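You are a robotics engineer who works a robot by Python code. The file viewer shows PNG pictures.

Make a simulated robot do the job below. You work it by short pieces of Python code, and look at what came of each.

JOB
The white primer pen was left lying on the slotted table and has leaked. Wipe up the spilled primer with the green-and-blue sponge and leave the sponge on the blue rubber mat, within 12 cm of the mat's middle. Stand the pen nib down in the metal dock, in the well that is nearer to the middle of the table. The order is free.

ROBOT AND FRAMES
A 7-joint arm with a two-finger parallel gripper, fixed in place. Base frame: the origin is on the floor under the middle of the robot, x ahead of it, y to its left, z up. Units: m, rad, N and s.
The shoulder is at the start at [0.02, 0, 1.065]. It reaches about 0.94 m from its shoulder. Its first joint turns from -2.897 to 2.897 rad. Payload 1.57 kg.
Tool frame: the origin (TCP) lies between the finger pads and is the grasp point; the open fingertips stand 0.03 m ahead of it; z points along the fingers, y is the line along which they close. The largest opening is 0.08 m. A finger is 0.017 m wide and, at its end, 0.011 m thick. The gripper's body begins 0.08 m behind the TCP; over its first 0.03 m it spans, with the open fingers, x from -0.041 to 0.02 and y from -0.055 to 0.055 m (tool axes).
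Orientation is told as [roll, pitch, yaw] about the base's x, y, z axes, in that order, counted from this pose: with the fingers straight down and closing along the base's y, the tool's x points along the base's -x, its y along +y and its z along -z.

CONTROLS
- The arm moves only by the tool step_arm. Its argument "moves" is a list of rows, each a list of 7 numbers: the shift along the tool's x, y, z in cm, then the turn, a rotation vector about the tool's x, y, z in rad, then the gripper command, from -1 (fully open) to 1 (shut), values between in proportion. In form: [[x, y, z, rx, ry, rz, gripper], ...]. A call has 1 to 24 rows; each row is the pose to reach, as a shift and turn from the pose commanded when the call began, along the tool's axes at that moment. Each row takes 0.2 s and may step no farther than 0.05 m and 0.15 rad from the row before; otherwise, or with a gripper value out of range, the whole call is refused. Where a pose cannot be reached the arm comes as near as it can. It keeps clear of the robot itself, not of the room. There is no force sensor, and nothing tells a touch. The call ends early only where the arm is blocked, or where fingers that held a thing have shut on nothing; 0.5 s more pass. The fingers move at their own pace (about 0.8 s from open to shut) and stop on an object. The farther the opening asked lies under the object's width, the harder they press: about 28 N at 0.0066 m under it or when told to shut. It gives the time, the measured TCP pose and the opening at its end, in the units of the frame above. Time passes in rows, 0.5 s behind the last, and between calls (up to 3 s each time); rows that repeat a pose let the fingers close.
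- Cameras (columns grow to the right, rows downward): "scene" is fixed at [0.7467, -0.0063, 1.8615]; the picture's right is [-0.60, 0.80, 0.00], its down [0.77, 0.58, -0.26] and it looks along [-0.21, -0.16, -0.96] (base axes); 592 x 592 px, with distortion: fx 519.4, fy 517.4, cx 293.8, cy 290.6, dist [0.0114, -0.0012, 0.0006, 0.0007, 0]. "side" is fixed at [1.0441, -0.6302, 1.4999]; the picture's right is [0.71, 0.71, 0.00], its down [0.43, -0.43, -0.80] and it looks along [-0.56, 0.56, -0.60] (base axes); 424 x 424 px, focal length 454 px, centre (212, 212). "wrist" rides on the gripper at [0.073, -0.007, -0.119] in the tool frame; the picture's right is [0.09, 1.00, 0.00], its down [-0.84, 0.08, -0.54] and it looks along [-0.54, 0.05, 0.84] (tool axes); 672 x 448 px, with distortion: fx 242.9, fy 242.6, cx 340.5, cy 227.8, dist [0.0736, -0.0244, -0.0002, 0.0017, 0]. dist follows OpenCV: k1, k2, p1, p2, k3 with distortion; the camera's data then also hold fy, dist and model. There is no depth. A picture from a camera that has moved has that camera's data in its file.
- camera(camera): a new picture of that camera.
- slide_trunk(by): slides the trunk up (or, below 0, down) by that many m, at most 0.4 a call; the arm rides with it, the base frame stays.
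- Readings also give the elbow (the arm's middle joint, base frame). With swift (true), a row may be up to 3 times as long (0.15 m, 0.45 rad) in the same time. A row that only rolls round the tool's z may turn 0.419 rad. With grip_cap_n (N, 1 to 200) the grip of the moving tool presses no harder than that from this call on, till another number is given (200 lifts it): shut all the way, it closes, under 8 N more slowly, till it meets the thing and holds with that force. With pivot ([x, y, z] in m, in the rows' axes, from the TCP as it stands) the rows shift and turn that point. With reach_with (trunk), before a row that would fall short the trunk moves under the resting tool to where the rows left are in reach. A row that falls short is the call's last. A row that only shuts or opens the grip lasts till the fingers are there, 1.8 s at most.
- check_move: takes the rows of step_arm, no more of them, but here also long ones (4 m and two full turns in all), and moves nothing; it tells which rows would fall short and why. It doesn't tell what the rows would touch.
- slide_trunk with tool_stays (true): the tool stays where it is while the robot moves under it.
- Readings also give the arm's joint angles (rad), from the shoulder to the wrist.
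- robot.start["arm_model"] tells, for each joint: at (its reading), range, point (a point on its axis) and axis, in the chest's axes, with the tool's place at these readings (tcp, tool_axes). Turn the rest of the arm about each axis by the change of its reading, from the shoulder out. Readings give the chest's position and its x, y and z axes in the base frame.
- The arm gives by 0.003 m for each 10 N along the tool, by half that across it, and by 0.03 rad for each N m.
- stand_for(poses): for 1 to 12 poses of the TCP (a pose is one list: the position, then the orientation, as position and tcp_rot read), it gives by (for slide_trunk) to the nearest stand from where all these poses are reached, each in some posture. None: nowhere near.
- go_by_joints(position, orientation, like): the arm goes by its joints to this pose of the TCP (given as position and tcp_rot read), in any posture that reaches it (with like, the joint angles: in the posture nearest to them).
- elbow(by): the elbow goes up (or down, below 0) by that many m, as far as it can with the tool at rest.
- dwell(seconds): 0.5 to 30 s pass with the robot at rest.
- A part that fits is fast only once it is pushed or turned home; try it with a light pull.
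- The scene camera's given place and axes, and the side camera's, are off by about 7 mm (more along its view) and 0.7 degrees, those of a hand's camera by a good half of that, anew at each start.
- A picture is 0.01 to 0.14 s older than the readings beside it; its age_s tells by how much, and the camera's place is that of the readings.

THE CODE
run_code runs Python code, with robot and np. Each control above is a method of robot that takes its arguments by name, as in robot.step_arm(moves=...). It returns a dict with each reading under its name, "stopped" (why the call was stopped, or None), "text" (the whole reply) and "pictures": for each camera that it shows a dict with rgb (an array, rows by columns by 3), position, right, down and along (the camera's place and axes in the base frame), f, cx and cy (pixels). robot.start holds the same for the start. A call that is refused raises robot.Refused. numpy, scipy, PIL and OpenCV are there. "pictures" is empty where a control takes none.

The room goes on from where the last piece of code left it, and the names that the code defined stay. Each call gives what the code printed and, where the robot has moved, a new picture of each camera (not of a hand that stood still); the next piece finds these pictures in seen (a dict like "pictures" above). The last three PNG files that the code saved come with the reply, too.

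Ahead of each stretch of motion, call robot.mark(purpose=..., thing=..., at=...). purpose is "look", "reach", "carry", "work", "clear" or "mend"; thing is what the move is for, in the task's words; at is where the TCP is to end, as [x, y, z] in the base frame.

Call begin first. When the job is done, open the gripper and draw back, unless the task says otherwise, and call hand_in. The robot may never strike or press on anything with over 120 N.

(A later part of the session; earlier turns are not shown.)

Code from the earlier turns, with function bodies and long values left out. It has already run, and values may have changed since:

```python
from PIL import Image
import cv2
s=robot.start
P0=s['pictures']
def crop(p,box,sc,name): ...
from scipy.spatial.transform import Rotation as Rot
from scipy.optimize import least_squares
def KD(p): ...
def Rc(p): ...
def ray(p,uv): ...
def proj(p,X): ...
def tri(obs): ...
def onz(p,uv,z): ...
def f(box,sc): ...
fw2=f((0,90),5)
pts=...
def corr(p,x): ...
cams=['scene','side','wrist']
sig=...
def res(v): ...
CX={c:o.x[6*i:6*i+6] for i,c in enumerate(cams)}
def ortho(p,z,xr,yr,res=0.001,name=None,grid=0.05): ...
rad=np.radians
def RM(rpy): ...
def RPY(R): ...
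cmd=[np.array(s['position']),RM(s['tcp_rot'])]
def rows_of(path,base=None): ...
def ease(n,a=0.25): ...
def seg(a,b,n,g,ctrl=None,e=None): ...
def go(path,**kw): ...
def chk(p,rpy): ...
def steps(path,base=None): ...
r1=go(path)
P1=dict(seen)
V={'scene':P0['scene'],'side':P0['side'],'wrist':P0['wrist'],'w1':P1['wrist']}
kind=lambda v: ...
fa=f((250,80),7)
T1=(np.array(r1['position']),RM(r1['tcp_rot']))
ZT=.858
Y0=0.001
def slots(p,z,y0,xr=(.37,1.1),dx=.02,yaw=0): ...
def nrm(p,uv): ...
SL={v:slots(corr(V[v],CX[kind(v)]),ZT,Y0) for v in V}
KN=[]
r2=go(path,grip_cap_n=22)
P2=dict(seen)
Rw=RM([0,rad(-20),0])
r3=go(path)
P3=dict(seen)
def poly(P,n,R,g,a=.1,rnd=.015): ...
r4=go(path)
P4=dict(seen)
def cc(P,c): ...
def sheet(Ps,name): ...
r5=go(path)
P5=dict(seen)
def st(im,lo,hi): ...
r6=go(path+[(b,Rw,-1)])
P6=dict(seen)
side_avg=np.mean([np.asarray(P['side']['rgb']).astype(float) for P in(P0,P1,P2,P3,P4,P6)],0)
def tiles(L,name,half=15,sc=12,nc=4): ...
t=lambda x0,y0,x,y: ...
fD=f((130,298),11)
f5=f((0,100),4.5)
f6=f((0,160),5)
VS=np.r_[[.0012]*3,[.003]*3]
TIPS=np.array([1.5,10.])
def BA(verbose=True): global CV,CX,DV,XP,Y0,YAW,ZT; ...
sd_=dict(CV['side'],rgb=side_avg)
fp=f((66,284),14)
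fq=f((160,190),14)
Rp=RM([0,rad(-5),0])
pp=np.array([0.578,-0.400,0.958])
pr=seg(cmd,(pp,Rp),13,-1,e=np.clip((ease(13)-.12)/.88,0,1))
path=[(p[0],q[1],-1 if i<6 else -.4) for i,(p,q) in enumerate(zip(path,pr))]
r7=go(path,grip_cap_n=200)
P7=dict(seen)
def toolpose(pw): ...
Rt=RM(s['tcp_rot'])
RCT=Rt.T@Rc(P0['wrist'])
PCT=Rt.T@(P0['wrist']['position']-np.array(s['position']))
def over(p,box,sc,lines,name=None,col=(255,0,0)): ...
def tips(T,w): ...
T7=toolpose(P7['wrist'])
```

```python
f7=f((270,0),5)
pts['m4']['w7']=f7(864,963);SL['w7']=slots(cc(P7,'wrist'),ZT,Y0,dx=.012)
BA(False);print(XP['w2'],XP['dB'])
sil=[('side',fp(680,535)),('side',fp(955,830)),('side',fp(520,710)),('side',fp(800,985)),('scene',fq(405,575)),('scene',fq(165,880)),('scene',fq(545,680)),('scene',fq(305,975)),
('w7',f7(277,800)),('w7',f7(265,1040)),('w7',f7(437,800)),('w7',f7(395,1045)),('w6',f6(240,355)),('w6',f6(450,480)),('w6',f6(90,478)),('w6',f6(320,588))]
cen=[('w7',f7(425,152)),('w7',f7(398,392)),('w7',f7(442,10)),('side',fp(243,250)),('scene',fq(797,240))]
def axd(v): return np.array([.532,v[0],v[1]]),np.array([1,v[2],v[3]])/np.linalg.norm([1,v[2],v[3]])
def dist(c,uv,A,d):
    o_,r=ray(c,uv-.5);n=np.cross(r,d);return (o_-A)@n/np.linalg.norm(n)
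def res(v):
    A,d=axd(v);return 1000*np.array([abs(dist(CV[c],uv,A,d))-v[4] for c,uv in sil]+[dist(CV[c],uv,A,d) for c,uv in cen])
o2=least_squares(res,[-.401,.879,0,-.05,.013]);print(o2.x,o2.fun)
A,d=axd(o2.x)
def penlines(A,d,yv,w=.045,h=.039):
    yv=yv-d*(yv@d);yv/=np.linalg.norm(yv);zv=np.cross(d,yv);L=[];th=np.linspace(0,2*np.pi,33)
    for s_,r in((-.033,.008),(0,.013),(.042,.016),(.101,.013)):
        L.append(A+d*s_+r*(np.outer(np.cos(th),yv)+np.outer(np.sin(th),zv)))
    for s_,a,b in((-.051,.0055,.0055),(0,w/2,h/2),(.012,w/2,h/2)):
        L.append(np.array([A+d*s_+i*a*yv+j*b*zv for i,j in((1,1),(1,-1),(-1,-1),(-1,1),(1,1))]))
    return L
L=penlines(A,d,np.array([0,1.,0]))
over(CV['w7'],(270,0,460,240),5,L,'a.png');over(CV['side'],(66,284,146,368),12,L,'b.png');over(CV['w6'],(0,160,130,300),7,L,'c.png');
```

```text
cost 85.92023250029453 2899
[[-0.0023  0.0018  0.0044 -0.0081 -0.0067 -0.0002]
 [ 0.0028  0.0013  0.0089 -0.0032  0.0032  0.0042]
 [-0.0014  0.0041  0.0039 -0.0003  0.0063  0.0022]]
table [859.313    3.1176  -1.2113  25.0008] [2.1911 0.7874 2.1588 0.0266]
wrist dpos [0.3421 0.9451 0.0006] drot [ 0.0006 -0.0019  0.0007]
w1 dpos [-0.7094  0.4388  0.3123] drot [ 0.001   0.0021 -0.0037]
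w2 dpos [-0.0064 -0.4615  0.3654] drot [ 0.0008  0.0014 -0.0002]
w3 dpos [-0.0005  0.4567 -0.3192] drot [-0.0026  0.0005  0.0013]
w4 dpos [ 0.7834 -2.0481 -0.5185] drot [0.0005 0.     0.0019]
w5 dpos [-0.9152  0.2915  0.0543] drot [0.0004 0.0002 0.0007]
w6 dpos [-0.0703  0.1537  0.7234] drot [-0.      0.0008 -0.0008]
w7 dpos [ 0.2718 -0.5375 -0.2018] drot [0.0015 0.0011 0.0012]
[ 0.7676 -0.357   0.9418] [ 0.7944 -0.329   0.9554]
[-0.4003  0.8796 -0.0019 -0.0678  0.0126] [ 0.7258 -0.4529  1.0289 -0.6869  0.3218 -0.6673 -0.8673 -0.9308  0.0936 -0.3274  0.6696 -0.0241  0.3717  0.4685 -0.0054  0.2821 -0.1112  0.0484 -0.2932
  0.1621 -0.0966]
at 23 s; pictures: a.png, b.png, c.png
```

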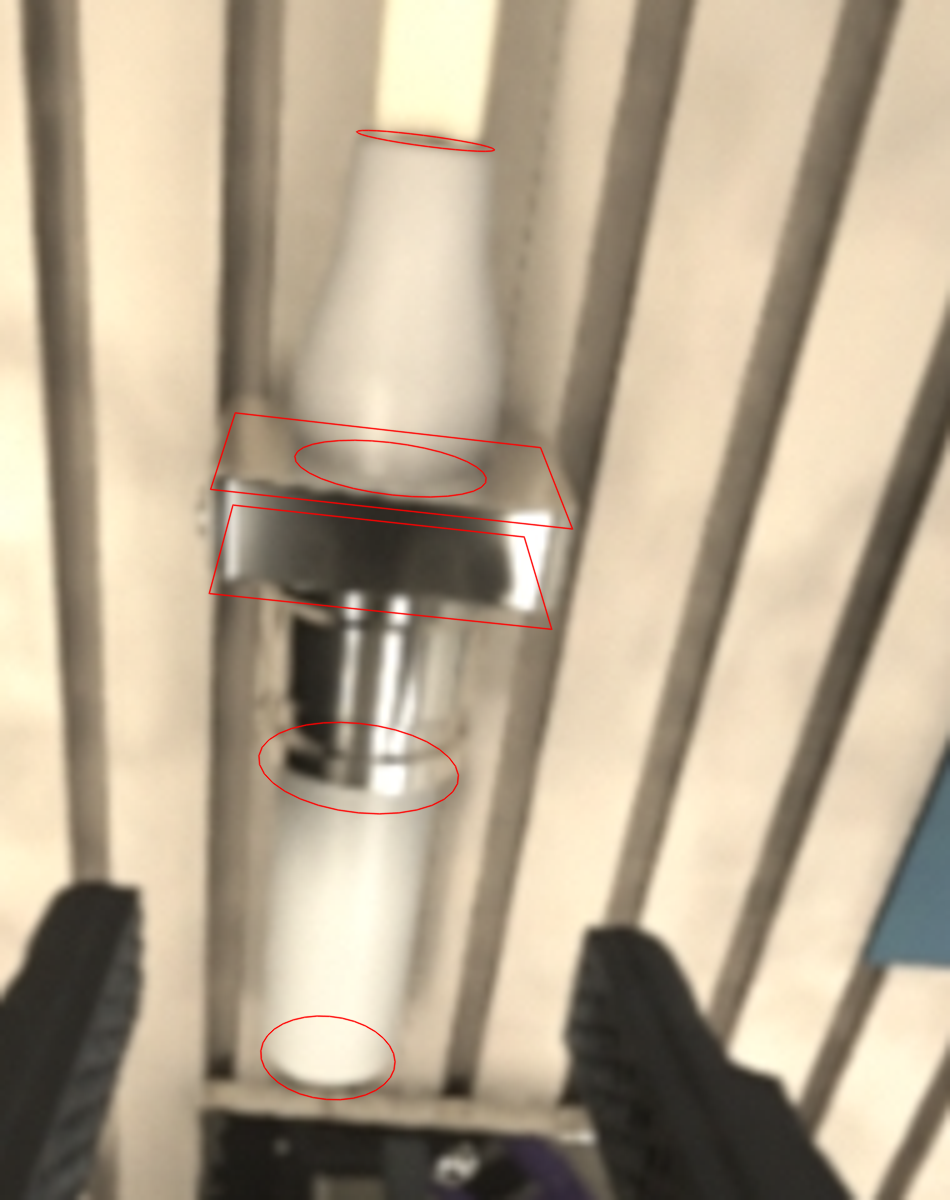

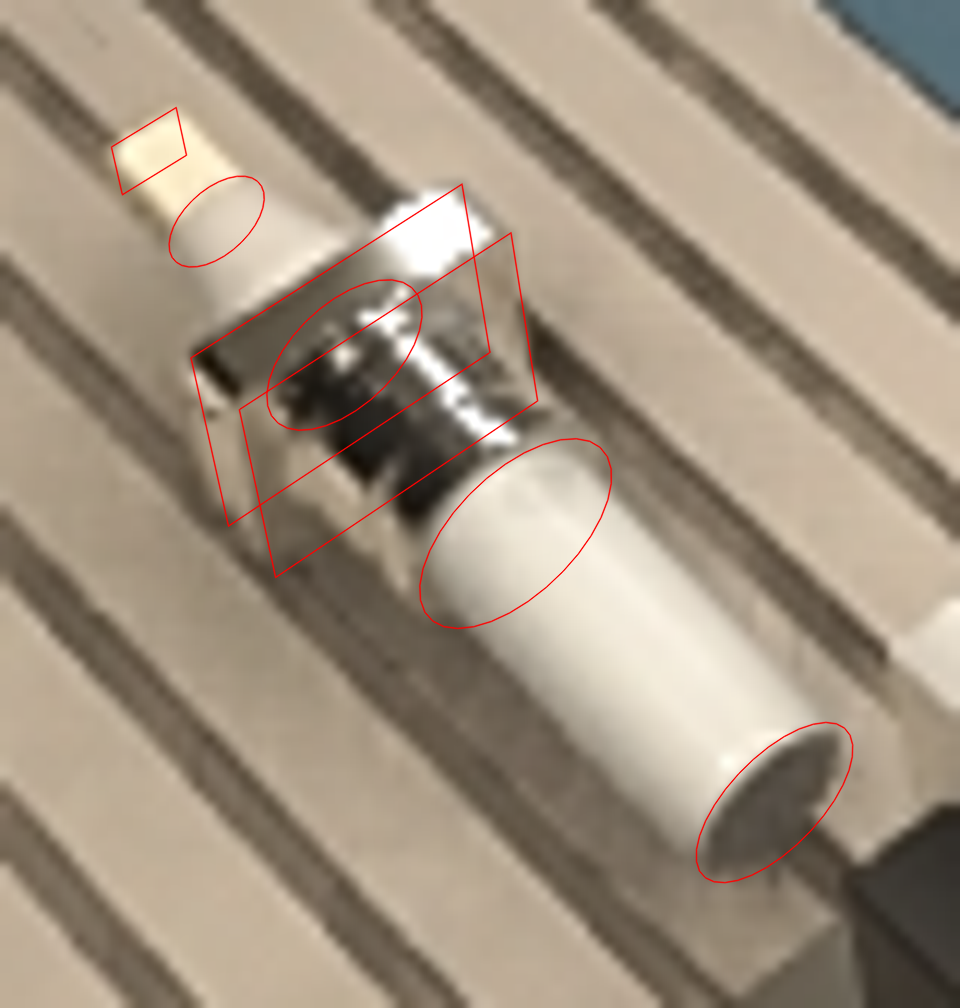

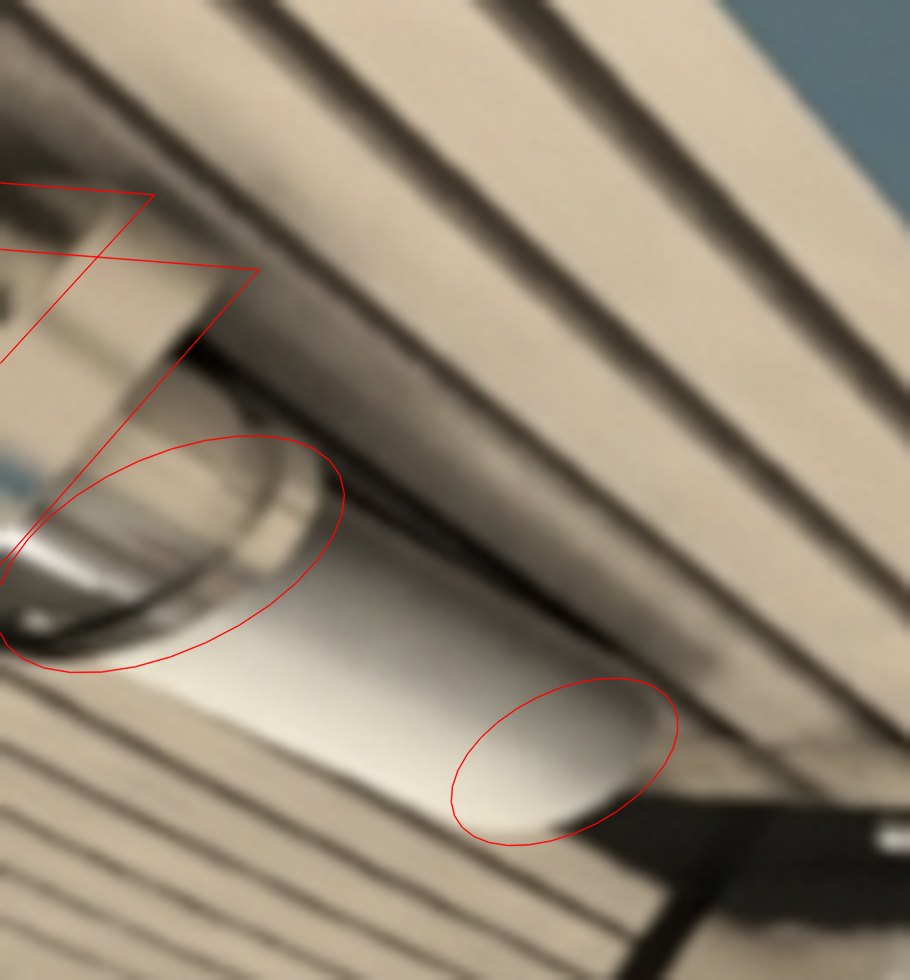

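```python
A=A-d*.001
Rg=RM([0,0,0]);g0=np.array([.5875,-.401,.8945])
Rv=RM([0,-np.pi/2-.068,0])
cT=Rg.T@(A-(g0+[.0003,.0007,-.0015]));print(cT,Rv@Rg.T@d)
well=np.array([.768,-.357,.942])
hov=well+[0,0,.075]-Rv@cT;seat=well-Rv@cT;print(hov,seat)
test=[(g0,Rg,-.4),(g0+[0,0,.04],Rg,1)]+seg((g0+[0,0,.04],Rg),(hov,Rv),16,1,ctrl=[[.61,-.39,1.09]])+[((hov+seat)/2,Rv,1),(seat,Rv,1),(seat+[-.07,0,.02],Rv,-1)]
print(robot.check_move(moves=rows_of(test)))
AM=s['arm_model']
def fk(q,full=False):
    R=np.eye(3);tt=np.zeros(3);J=[]
    for i in range(7):
        p=np.array(AM['point'][i]);ax=np.array(AM['axis'][i]);ax=ax/np.linalg.norm(ax);J.append((R@p+tt+[0,0,1.066],R@ax))
        Ri=Rot.from_rotvec(ax*(q[i]-AM['at'][i])).as_matrix();tt=R@(p-Ri@p)+tt;R=R@Ri
    P=R@np.array(AM['tcp'])+tt+[0,0,1.066];Rt=R@np.array(AM['tool_axes']).T
    return P,Rt,np.array([np.r_[np.cross(a,P-p),a] for p,a in J]).T,J
def track(q,path):
    q=np.array(q,float)
    for p,R,_ in path:
        for _ in range(60):
            P,Rt,J,jj=fk(q);e=np.r_[p-P,Rot.from_matrix(R@Rt.T).as_rotvec()]
            q+=.25*J.T@np.linalg.solve(J@J.T+1e-5*np.eye(6),e)
        print(np.round(p,3),np.round(q,2),'elbow',np.round(jj[3][0],2))
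track(r7['joint angles'],test)
```

```text
[0.0568 0.     0.0133] [-0.0003 -0.0019  1.    ]
[ 0.7509 -0.357   1.0728] [ 0.7509 -0.357   0.9978]
{'stopped': None, 'text': 'every row is in reach', 'every row is in reach': '', 'pictures': {}}
[ 0.588 -0.401  0.894] [ 0.61  1.18 -0.03  0.64  0.03  1.33 -0.62] elbow [ 0.3  -0.2   1.17]
[ 0.588 -0.401  0.934] [ 0.61  1.15 -0.03  0.58  0.02  1.41 -0.62] elbow [ 0.3  -0.2   1.18]
[ 0.588 -0.401  0.938] [ 0.61  1.13 -0.02  0.61  0.03  1.39 -0.63] elbow [ 0.3  -0.2   1.19]
[ 0.59  -0.4    0.947] [ 0.62  1.07 -0.01  0.7   0.05  1.31 -0.64] elbow [ 0.29 -0.19  1.21]
[ 0.593 -0.399  0.962] [ 0.65  0.99  0.02  0.82  0.08  1.21 -0.66] elbow [ 0.28 -0.19  1.23]
[ 0.598 -0.397  0.982] [ 0.68  0.91  0.06  0.94  0.13  1.08 -0.7 ] elbow [ 0.26 -0.19  1.26]
[ 0.606 -0.394  1.001] [ 0.73  0.83  0.12  1.06  0.2   0.94 -0.76] elbow [ 0.24 -0.19  1.28]
[ 0.616 -0.391  1.019] [ 0.79  0.78  0.19  1.15  0.28  0.81 -0.83] elbow [ 0.22 -0.19  1.3 ]
[ 0.627 -0.388  1.034] [ 0.86  0.75  0.29  1.23  0.37  0.68 -0.93] elbow [ 0.2  -0.2   1.31]
[ 0.64  -0.385  1.047] [ 0.95  0.75  0.41  1.29  0.46  0.55 -1.06] elbow [ 0.19 -0.21  1.31]
[ 0.654 -0.381  1.057] [ 1.05  0.78  0.57  1.34  0.56  0.42 -1.21] elbow [ 0.17 -0.23  1.3 ]
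[ 0.67  -0.377  1.065] [ 1.16  0.86  0.78  1.37  0.63  0.29 -1.39] elbow [ 0.16 -0.26  1.28]
[ 0.688 -0.372  1.071] [ 1.26  1.01  1.03  1.38  0.64  0.15 -1.57] elbow [ 0.15 -0.29  1.24]
[ 0.707 -0.367  1.074] [ 1.3   1.22  1.26  1.36  0.56  0.04 -1.73] elbow [ 0.14 -0.32  1.18]
[ 0.725 -0.363  1.074] [ 1.3   1.42  1.45  1.33  0.45 -0.02 -1.85] elbow [ 0.15 -0.33  1.12]
[ 0.739 -0.36   1.074] [ 1.26  1.56  1.58  1.29  0.36 -0.03 -1.92] elbow [ 0.16 -0.33  1.07]
[ 0.748 -0.358  1.073] [ 1.23  1.64  1.65  1.25  0.31 -0.02 -1.97] elbow [ 0.17 -0.33  1.04]
[ 0.751 -0.357  1.073] [ 1.22  1.66  1.68  1.24  0.29 -0.01 -1.99] elbow [ 0.18 -0.32  1.04]
[ 0.751 -0.357  1.035] [ 1.22  1.76  1.71  1.23  0.24  0.01 -2.03] elbow [ 0.18 -0.32  1.  ]
[ 0.751 -0.357  0.998] [ 1.21  1.84  1.73  1.21  0.2   0.03 -2.08] elbow [ 0.18 -0.31  0.98]
[ 0.681 -0.357  1.018] [ 1.43  1.83  1.69  1.51  0.22 -0.06 -2.06] elbow [ 0.11 -0.34  0.98]
at 23 s; pictures: scene, wrist, side
```

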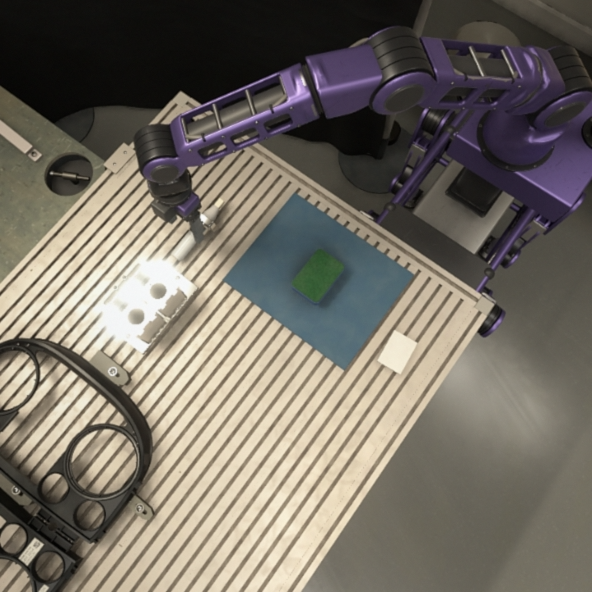

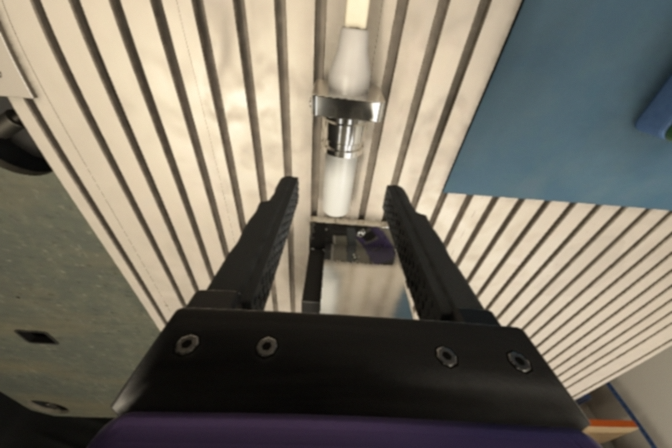

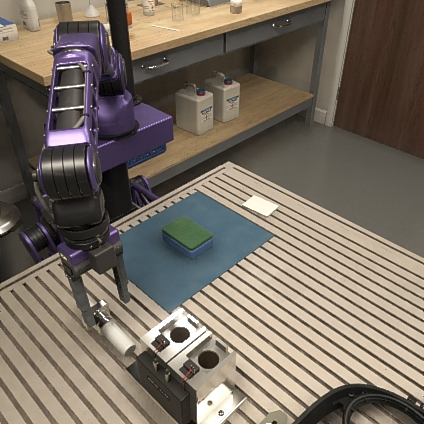

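```python
path=seg(cmd,(g0,Rg),7,-.4,ctrl=[g0+[0,0,.025]]);print(steps(path))
robot.mark(purpose='reach',thing='white primer pen',at=g0.tolist())
r8=go(path+[(g0,Rg,1)])
```

```text
(np.float64(0.01321678550709736), 0.01650987130264906)
t: 25.7
position: [0.5886, -0.4003, 0.8947]
tcp_rot: [0.0, 0.002, 0.003]
gripper_width: 0.0247
joint angles: [0.606, 1.183, -0.024, 0.627, 0.024, 1.332, -0.625]
elbow: [0.3049, -0.1966, 1.1672]
joints allow a turn about the tool's z of: [3.84, -2.443]
trunk travel left (down, up): [-0.08, 0.035]
chest position: [-0.0002, -0.0004, 1.066]
chest axes: [[1.0, 0.0, 0.0], [0.0, 1.0, 0.0], [0.0, 0.0, 1.0]]
err mm [1.1 0.7 0.2] rot [-0.     0.002  0.003]
at 26 s; pictures: scene, wrist, side
```

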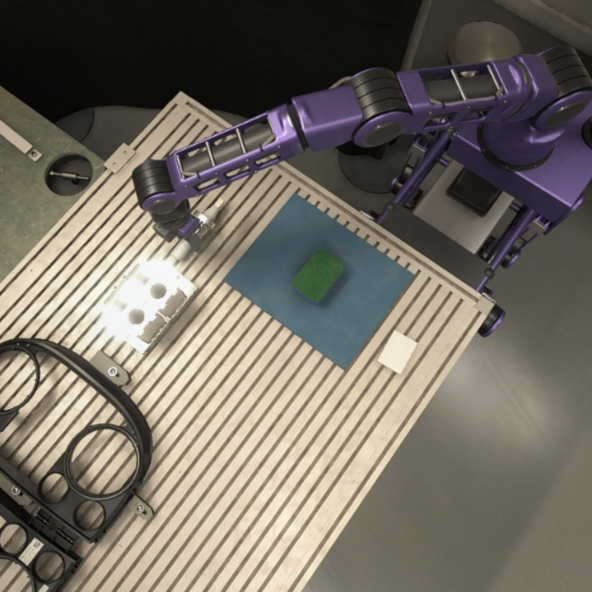

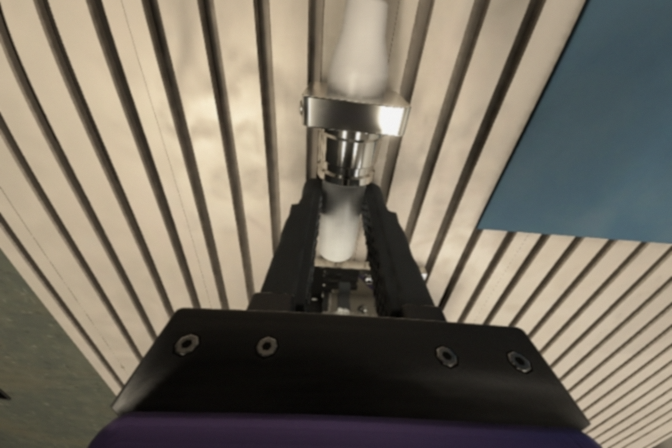

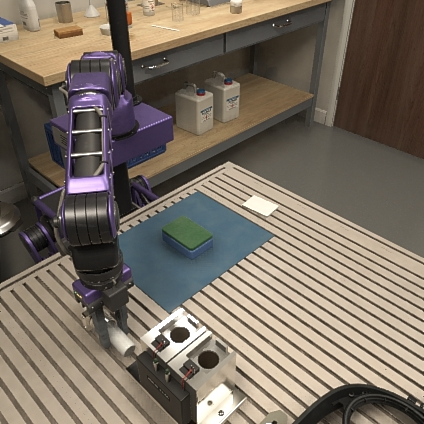

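```python
P8=dict(seen);T8=toolpose(P8['wrist']);print(T8[0],RPY(T8[1]))
cT=T8[1].T@(A-T8[0]);dT=T8[1].T@d;print(cT,dT)
def penlines(A,d,yv,w=.044,h=.038):
    yv=yv-d*(yv@d);yv=yv/np.linalg.norm(yv);zv=np.cross(d,yv);L=[];th=np.linspace(0,2*np.pi,33)
    for s_,r in((-.032,.008),(.040,.016),(.100,.0122)):
        L.append(A+d*s_+r*(np.outer(np.cos(th),yv)+np.outer(np.sin(th),zv)))
    for s_,a,b in((-.050,.0055,.0055),(0,w/2,h/2),(.0115,w/2,h/2)):
        L.append(np.array([A+d*s_+i*a*yv+j*b*zv for i,j in((1,1),(1,-1),(-1,-1),(-1,1),(1,1))]))
    return L
def penL(T): return penlines(T[0]+T[1]@cT,T[1]@dT,T[1][:,1])
over(cc(P8,'wrist'),(270,0,460,280),4,penL(T8),'a.png');over(cc(P8,'side'),(66,284,146,368),10,penL(T8),'b.png')
hov=well+[0,0,.076]-Rv@cT
n=20;e=ease(n)
pp_=seg(cmd,(hov,Rv),n,1,ctrl=[g0+[-.005,0,.10],[.62,-.357,1.115],hov+[-.04,0,.03]])
pr=seg(cmd,(hov,Rv),n,1,e=np.r_[0,0,ease(n-3,.2),1])
path=[(p[0],q[1],1) for p,q in zip(pp_,pr)];print(steps(path))
def boxd(X,lo,hi): return np.linalg.norm(np.maximum(0,np.maximum(np.array(lo)-X,X-np.array(hi))),axis=-1)
for p,R,_ in path:
    X=np.vstack(penL((p,R)));c=p+R@PCT
    print(p,'table %.3f dock %.3f switches %.3f cam %.3f'%(X[:,2].min()-ZT,boxd(X,[.678,-.425,.8],[.798,-.328,.956]).min(),boxd(X,[.69,-.42,.8],[.785,-.38,.978]).min(),boxd(c,[.678,-.425,.8],[.798,-.328,.975])))
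print(robot.check_move(moves=rows_of(path))['text'])
```

```text
[ 0.5883 -0.3999  0.8953] [-0.0009 -0.0004  0.0016]
[ 0.0573 -0.0003  0.0156] [-0.9977 -0.0034  0.068 ]
(np.float64(0.026588952733967924), 0.12008421360135053)
[ 0.5874 -0.401   0.8972] table 0.003 dock 0.047 switches 0.059 cam 0.168
[ 0.5871 -0.4008  0.9052] table 0.011 dock 0.048 switches 0.060 cam 0.171
[ 0.5872 -0.4001  0.9188] table 0.023 dock 0.047 switches 0.059 cam 0.176
[ 0.5883 -0.3984  0.9379] table 0.040 dock 0.046 switches 0.058 cam 0.187
[ 0.5913 -0.3952  0.962 ] table 0.059 dock 0.040 switches 0.052 cam 0.200
[ 0.5968 -0.3907  0.9876] table 0.079 dock 0.033 switches 0.044 cam 0.213
[ 0.6045 -0.3857  1.0113] table 0.094 dock 0.045 switches 0.038 cam 0.221
[ 0.6142 -0.3804  1.0325] table 0.104 dock 0.068 switches 0.050 cam 0.224
[ 0.6257 -0.3754  1.0508] table 0.113 dock 0.073 switches 0.068 cam 0.223
[ 0.6388 -0.3707  1.0658] table 0.120 dock 0.071 switches 0.065 cam 0.216
[ 0.6531 -0.3666  1.0774] table 0.124 dock 0.065 switches 0.057 cam 0.204
[ 0.6684 -0.3632  1.0854] table 0.126 dock 0.058 switches 0.046 cam 0.188
[ 0.6842 -0.3605  1.0898] table 0.126 dock 0.038 switches 0.038 cam 0.167
[ 0.7001 -0.3586  1.091 ] table 0.124 dock 0.027 switches 0.019 cam 0.143
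[ 0.7156 -0.3575  1.0891] table 0.121 dock 0.024 switches 0.017 cam 0.117
[ 0.7286 -0.357   1.0851] table 0.117 dock 0.020 switches 0.017 cam 0.090
[ 0.738  -0.3568  1.0808] table 0.114 dock 0.017 switches 0.018 cam 0.069
[ 0.7441 -0.3567  1.0773] table 0.111 dock 0.015 switches 0.018 cam 0.055
[ 0.7475 -0.3567  1.075 ] table 0.109 dock 0.013 switches 0.017 cam 0.049
[ 0.7485 -0.3567  1.0742] table 0.109 dock 0.012 switches 0.017 cam 0.048
every row is in reach
at 26 s; pictures: scene, wrist, side, a.png, b.png
```

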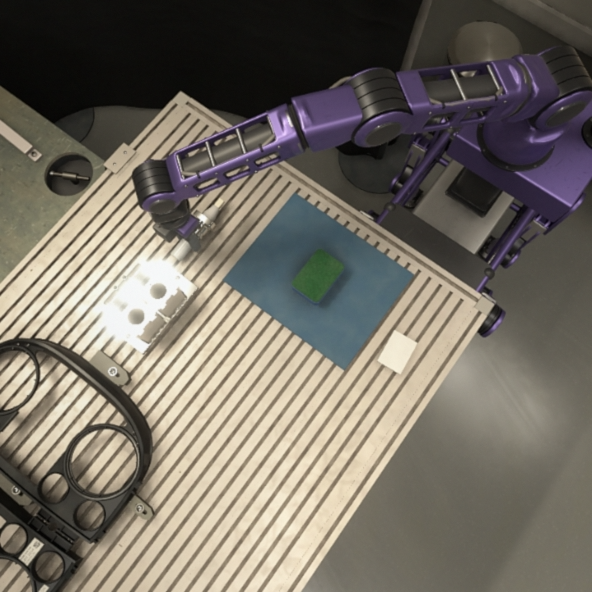

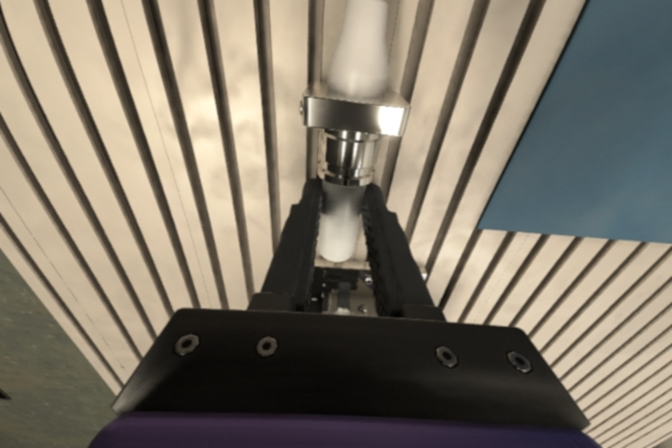

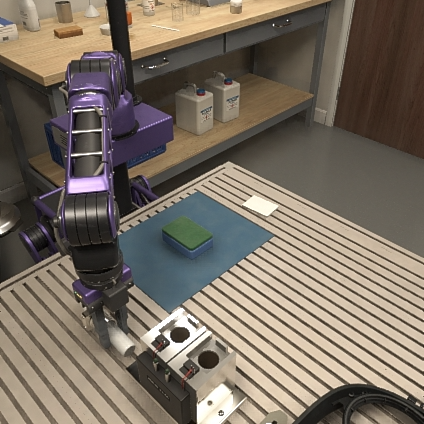

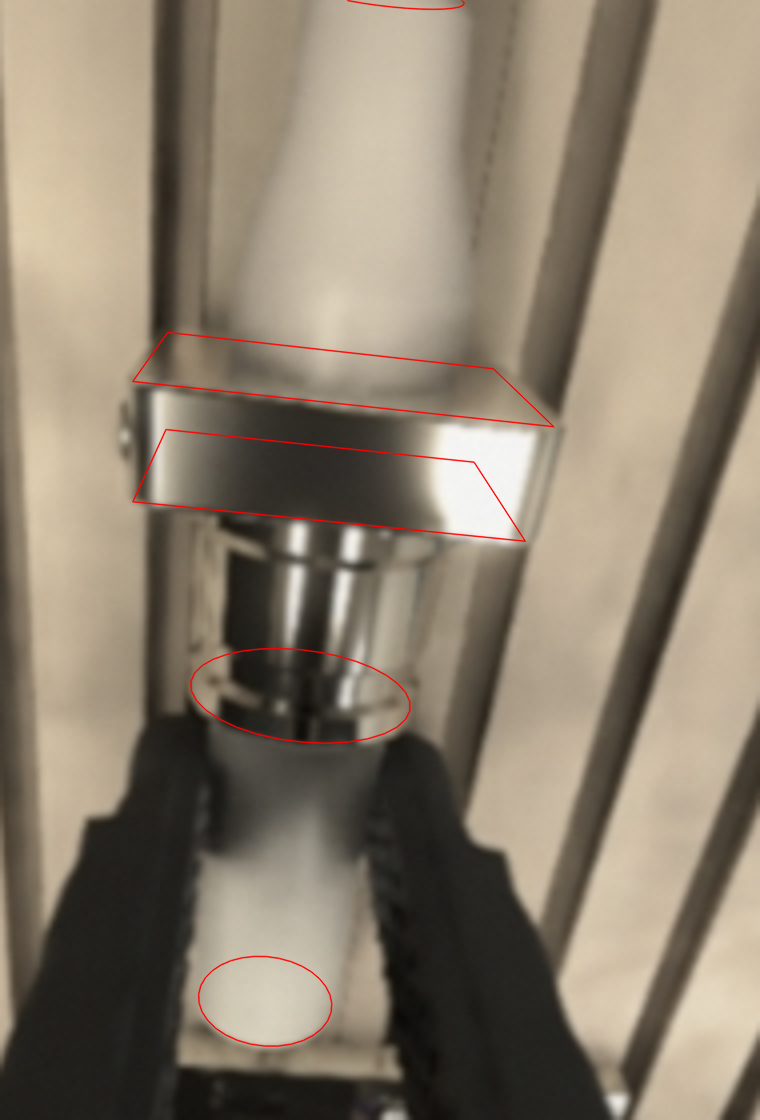

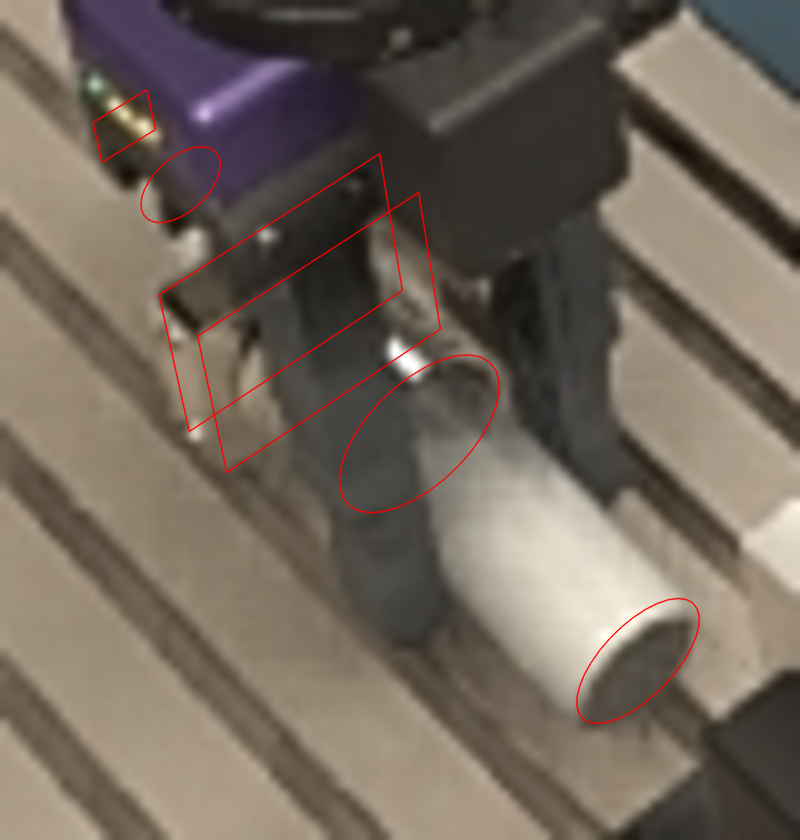

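```python
hov=well+[0,0,.080]-Rv@cT+[0,-.0003,0]
pp_=seg(cmd,(hov,Rv),n,1,ctrl=[g0+[-.008,0,.10],[.615,-.357,1.12],hov+[-.04,0,.035]])
path=[(p[0],q[1],1) for p,q in zip(pp_,pr)];print(steps(path))
robot.mark(purpose='carry',thing='white primer pen',at=(well-Rv@cT).tolist())
r9=go(path)
```

```text
(np.float64(0.027073846401720756), 0.12008421360135053)
t: 29.9
position: [0.7488, -0.357, 1.0785]
tcp_rot: [-3.129, -1.503, 3.126]
gripper_width: 0.0247
joint angles: [1.229, 1.651, 1.677, 1.251, 0.318, -0.017, -2.0]
elbow: [0.1759, -0.3277, 1.0411]
joints allow a turn about the tool's z of: [6.283, -3.316]
trunk travel left (down, up): [-0.08, 0.035]
chest position: [-0.0002, -0.0004, 1.066]
chest axes: [[1.0, 0.0, -0.0001], [0.0, 1.0, 0.0], [0.0001, 0.0, 1.0]]
err mm [0.2502 0.0448 0.3445] rot [-0.0009  0.0002 -0.003 ]
at 30 s; pictures: scene, wrist, side
```

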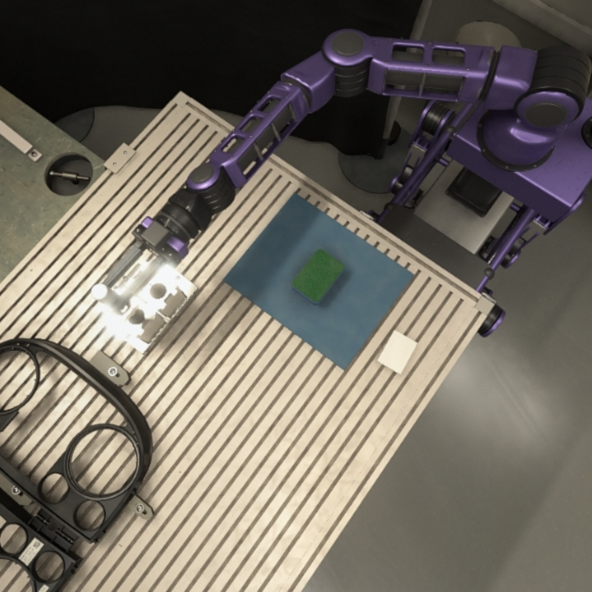

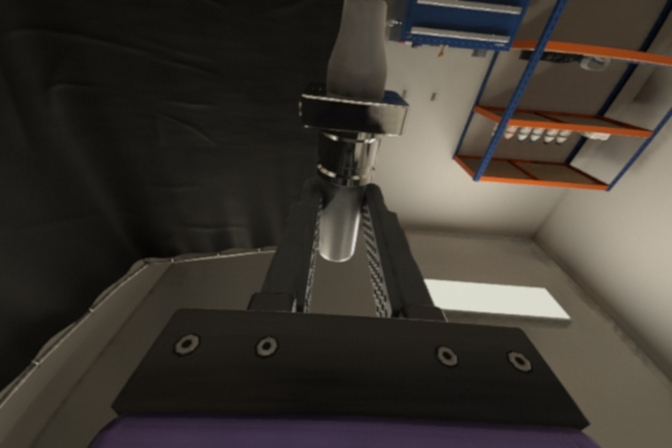

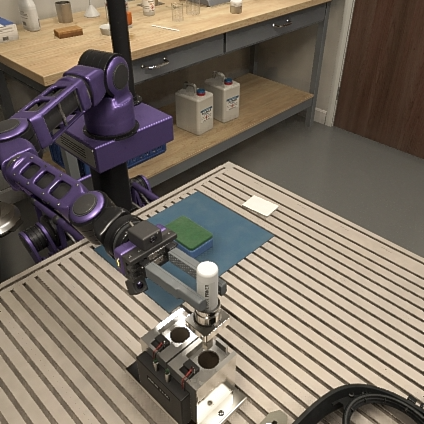

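```python
P9=dict(seen);T9=toolpose(P9['wrist']);print(T9[0],T9[0]+T9[1]@cT,T9[1]@dT)
th=np.linspace(0,2*np.pi,33)
def dockL(w=well):
    return [w+.015*np.c_[np.cos(th),np.sin(th),0*th],np.array([w+[i*.021,j*.024,.0135] for i,j in((1,1),(1,-1),(-1,-1),(-1,1),(1,1))])]
def both(p,box,sc,L,name): Image.fromarray(np.hstack([over(p,box,sc,[]),over(p,box,sc,L)])).save(name)
both(cc(P9,'wrist'),(280,0,430,280),4,penL(T9),'a.png');both(cc(P9,'side'),(175,250,245,380),9,penL(T9)+dockL(),'b.png');both(cc(P9,'scene'),(85,270,155,340),10,penL(T9)+dockL(),'c.png')
```

```text
[ 0.7492 -0.3581  1.0773] [ 0.7686 -0.3584  1.0211] [ 0.0007 -0.004   1.    ]
at 30 s; pictures: a.png, b.png, c.png
```

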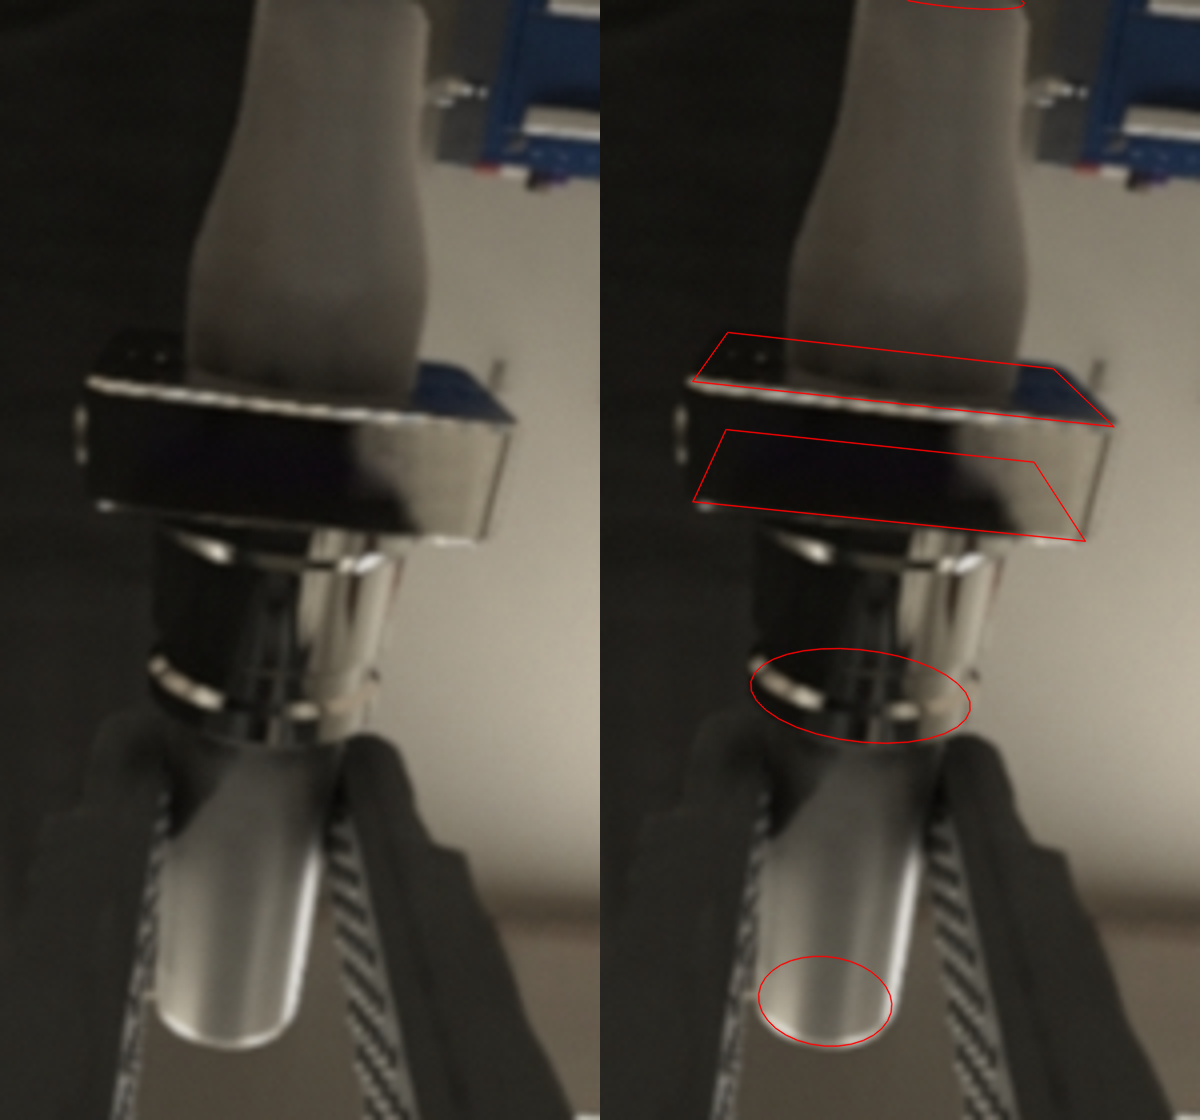

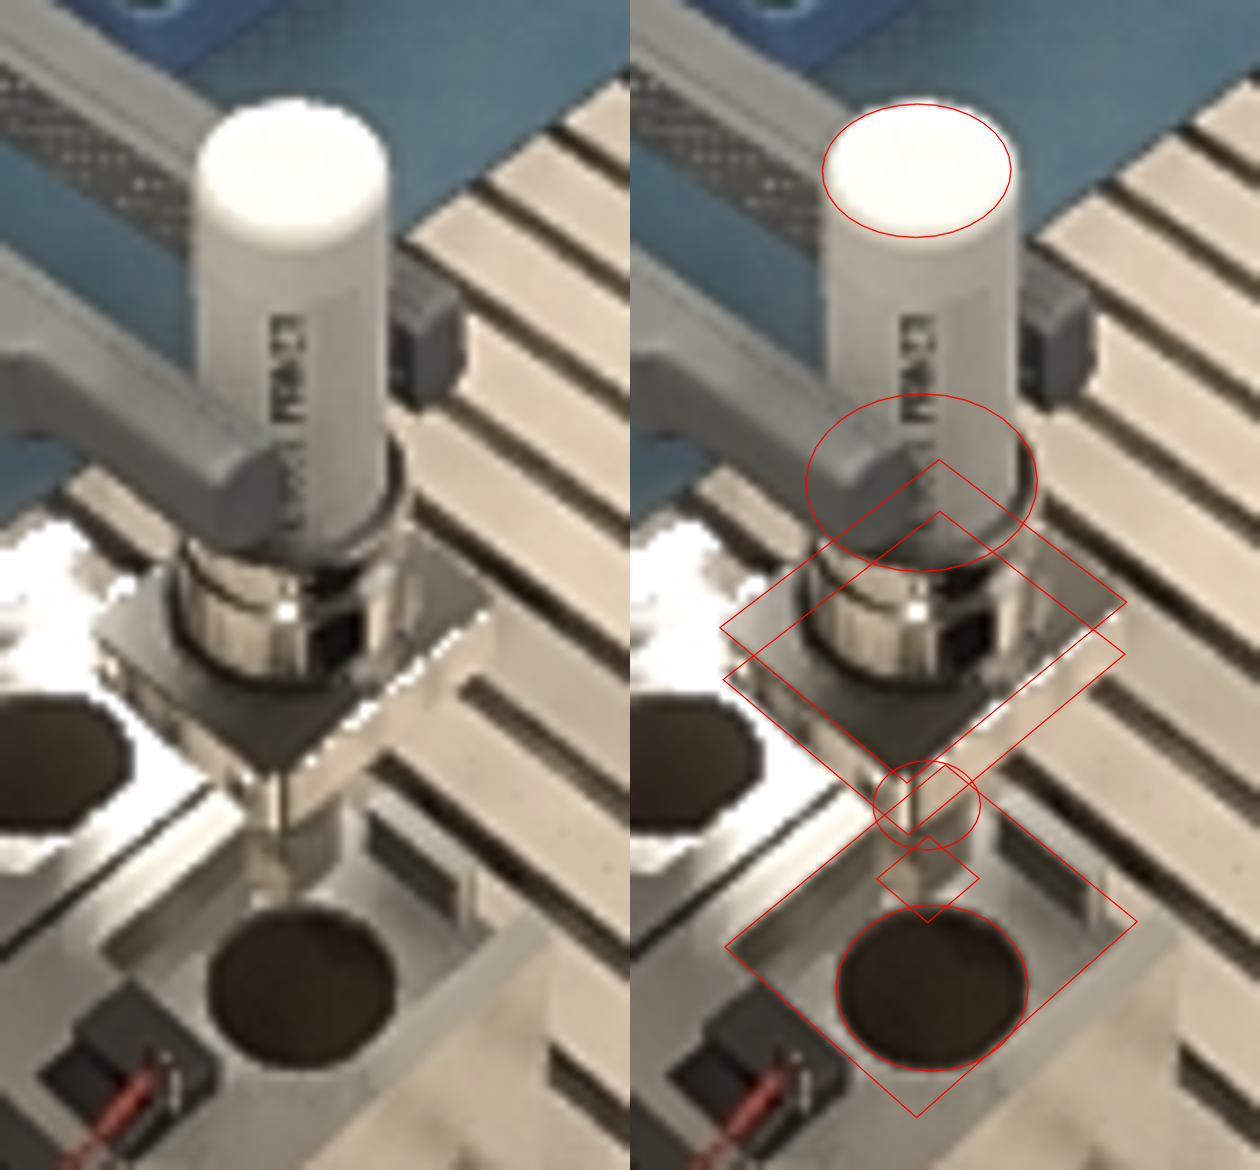

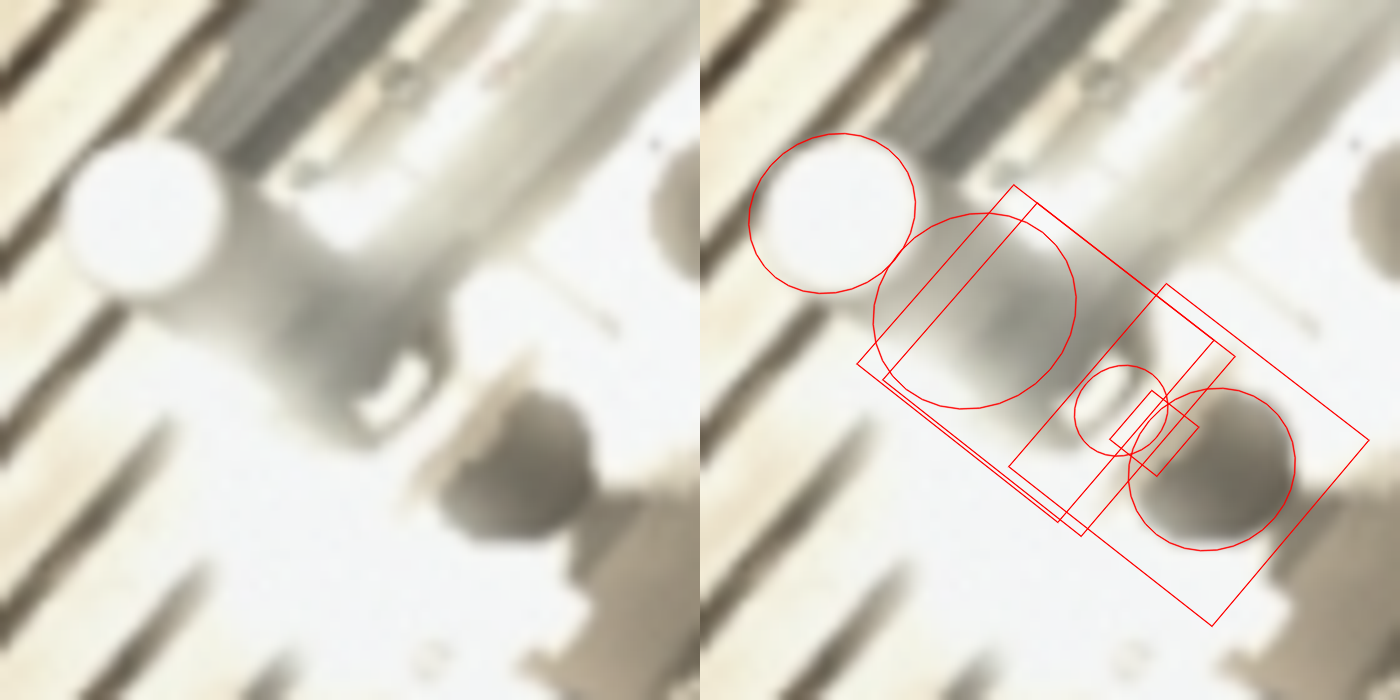

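```python
mid=hov+[-.0006,.0008,-.0625]
path=seg(cmd,(mid,Rv),7,1)
r10=go(path)
P10={c:robot.camera(camera=c)['pictures'][c] for c in cams};T10=toolpose(P10['wrist']);print(T10[0],T10[0]+T10[1]@cT,T10[1]@dT)
both(cc(P10,'wrist'),(280,0,430,280),4,penL(T10)+dockL(),'a.png');both(cc(P10,'side'),(175,275,245,385),9,penL(T10)+dockL(),'b.png');both(cc(P10,'scene'),(95,275,165,345),10,penL(T10)+dockL(),'c.png')
```

```text
t: 31.6
position: [0.7489, -0.3555, 1.0161]
tcp_rot: [-3.129, -1.503, 3.129]
gripper_width: 0.0247
joint angles: [1.216, 1.801, 1.723, 1.236, 0.218, 0.009, -2.056]
elbow: [0.1777, -0.3203, 0.9873]
joints allow a turn about the tool's z of: [6.283, -2.443]
trunk travel left (down, up): [-0.08, 0.035]
chest position: [-0.0001, -0.0004, 1.066]
chest axes: [[1.0, 0.0, -0.0001], [0.0, 1.0, 0.0001], [0.0001, -0.0001, 1.0]]
err mm [0.9502 0.7448 0.4445] rot [-0.0009  0.0002 -0.    ]
[ 0.7506 -0.3546  1.017 ] [ 0.7701 -0.3549  0.9608] [-0.0001 -0.0023  1.    ]
at 32 s; pictures: scene, wrist, side, a.png, b.png, c.png
```

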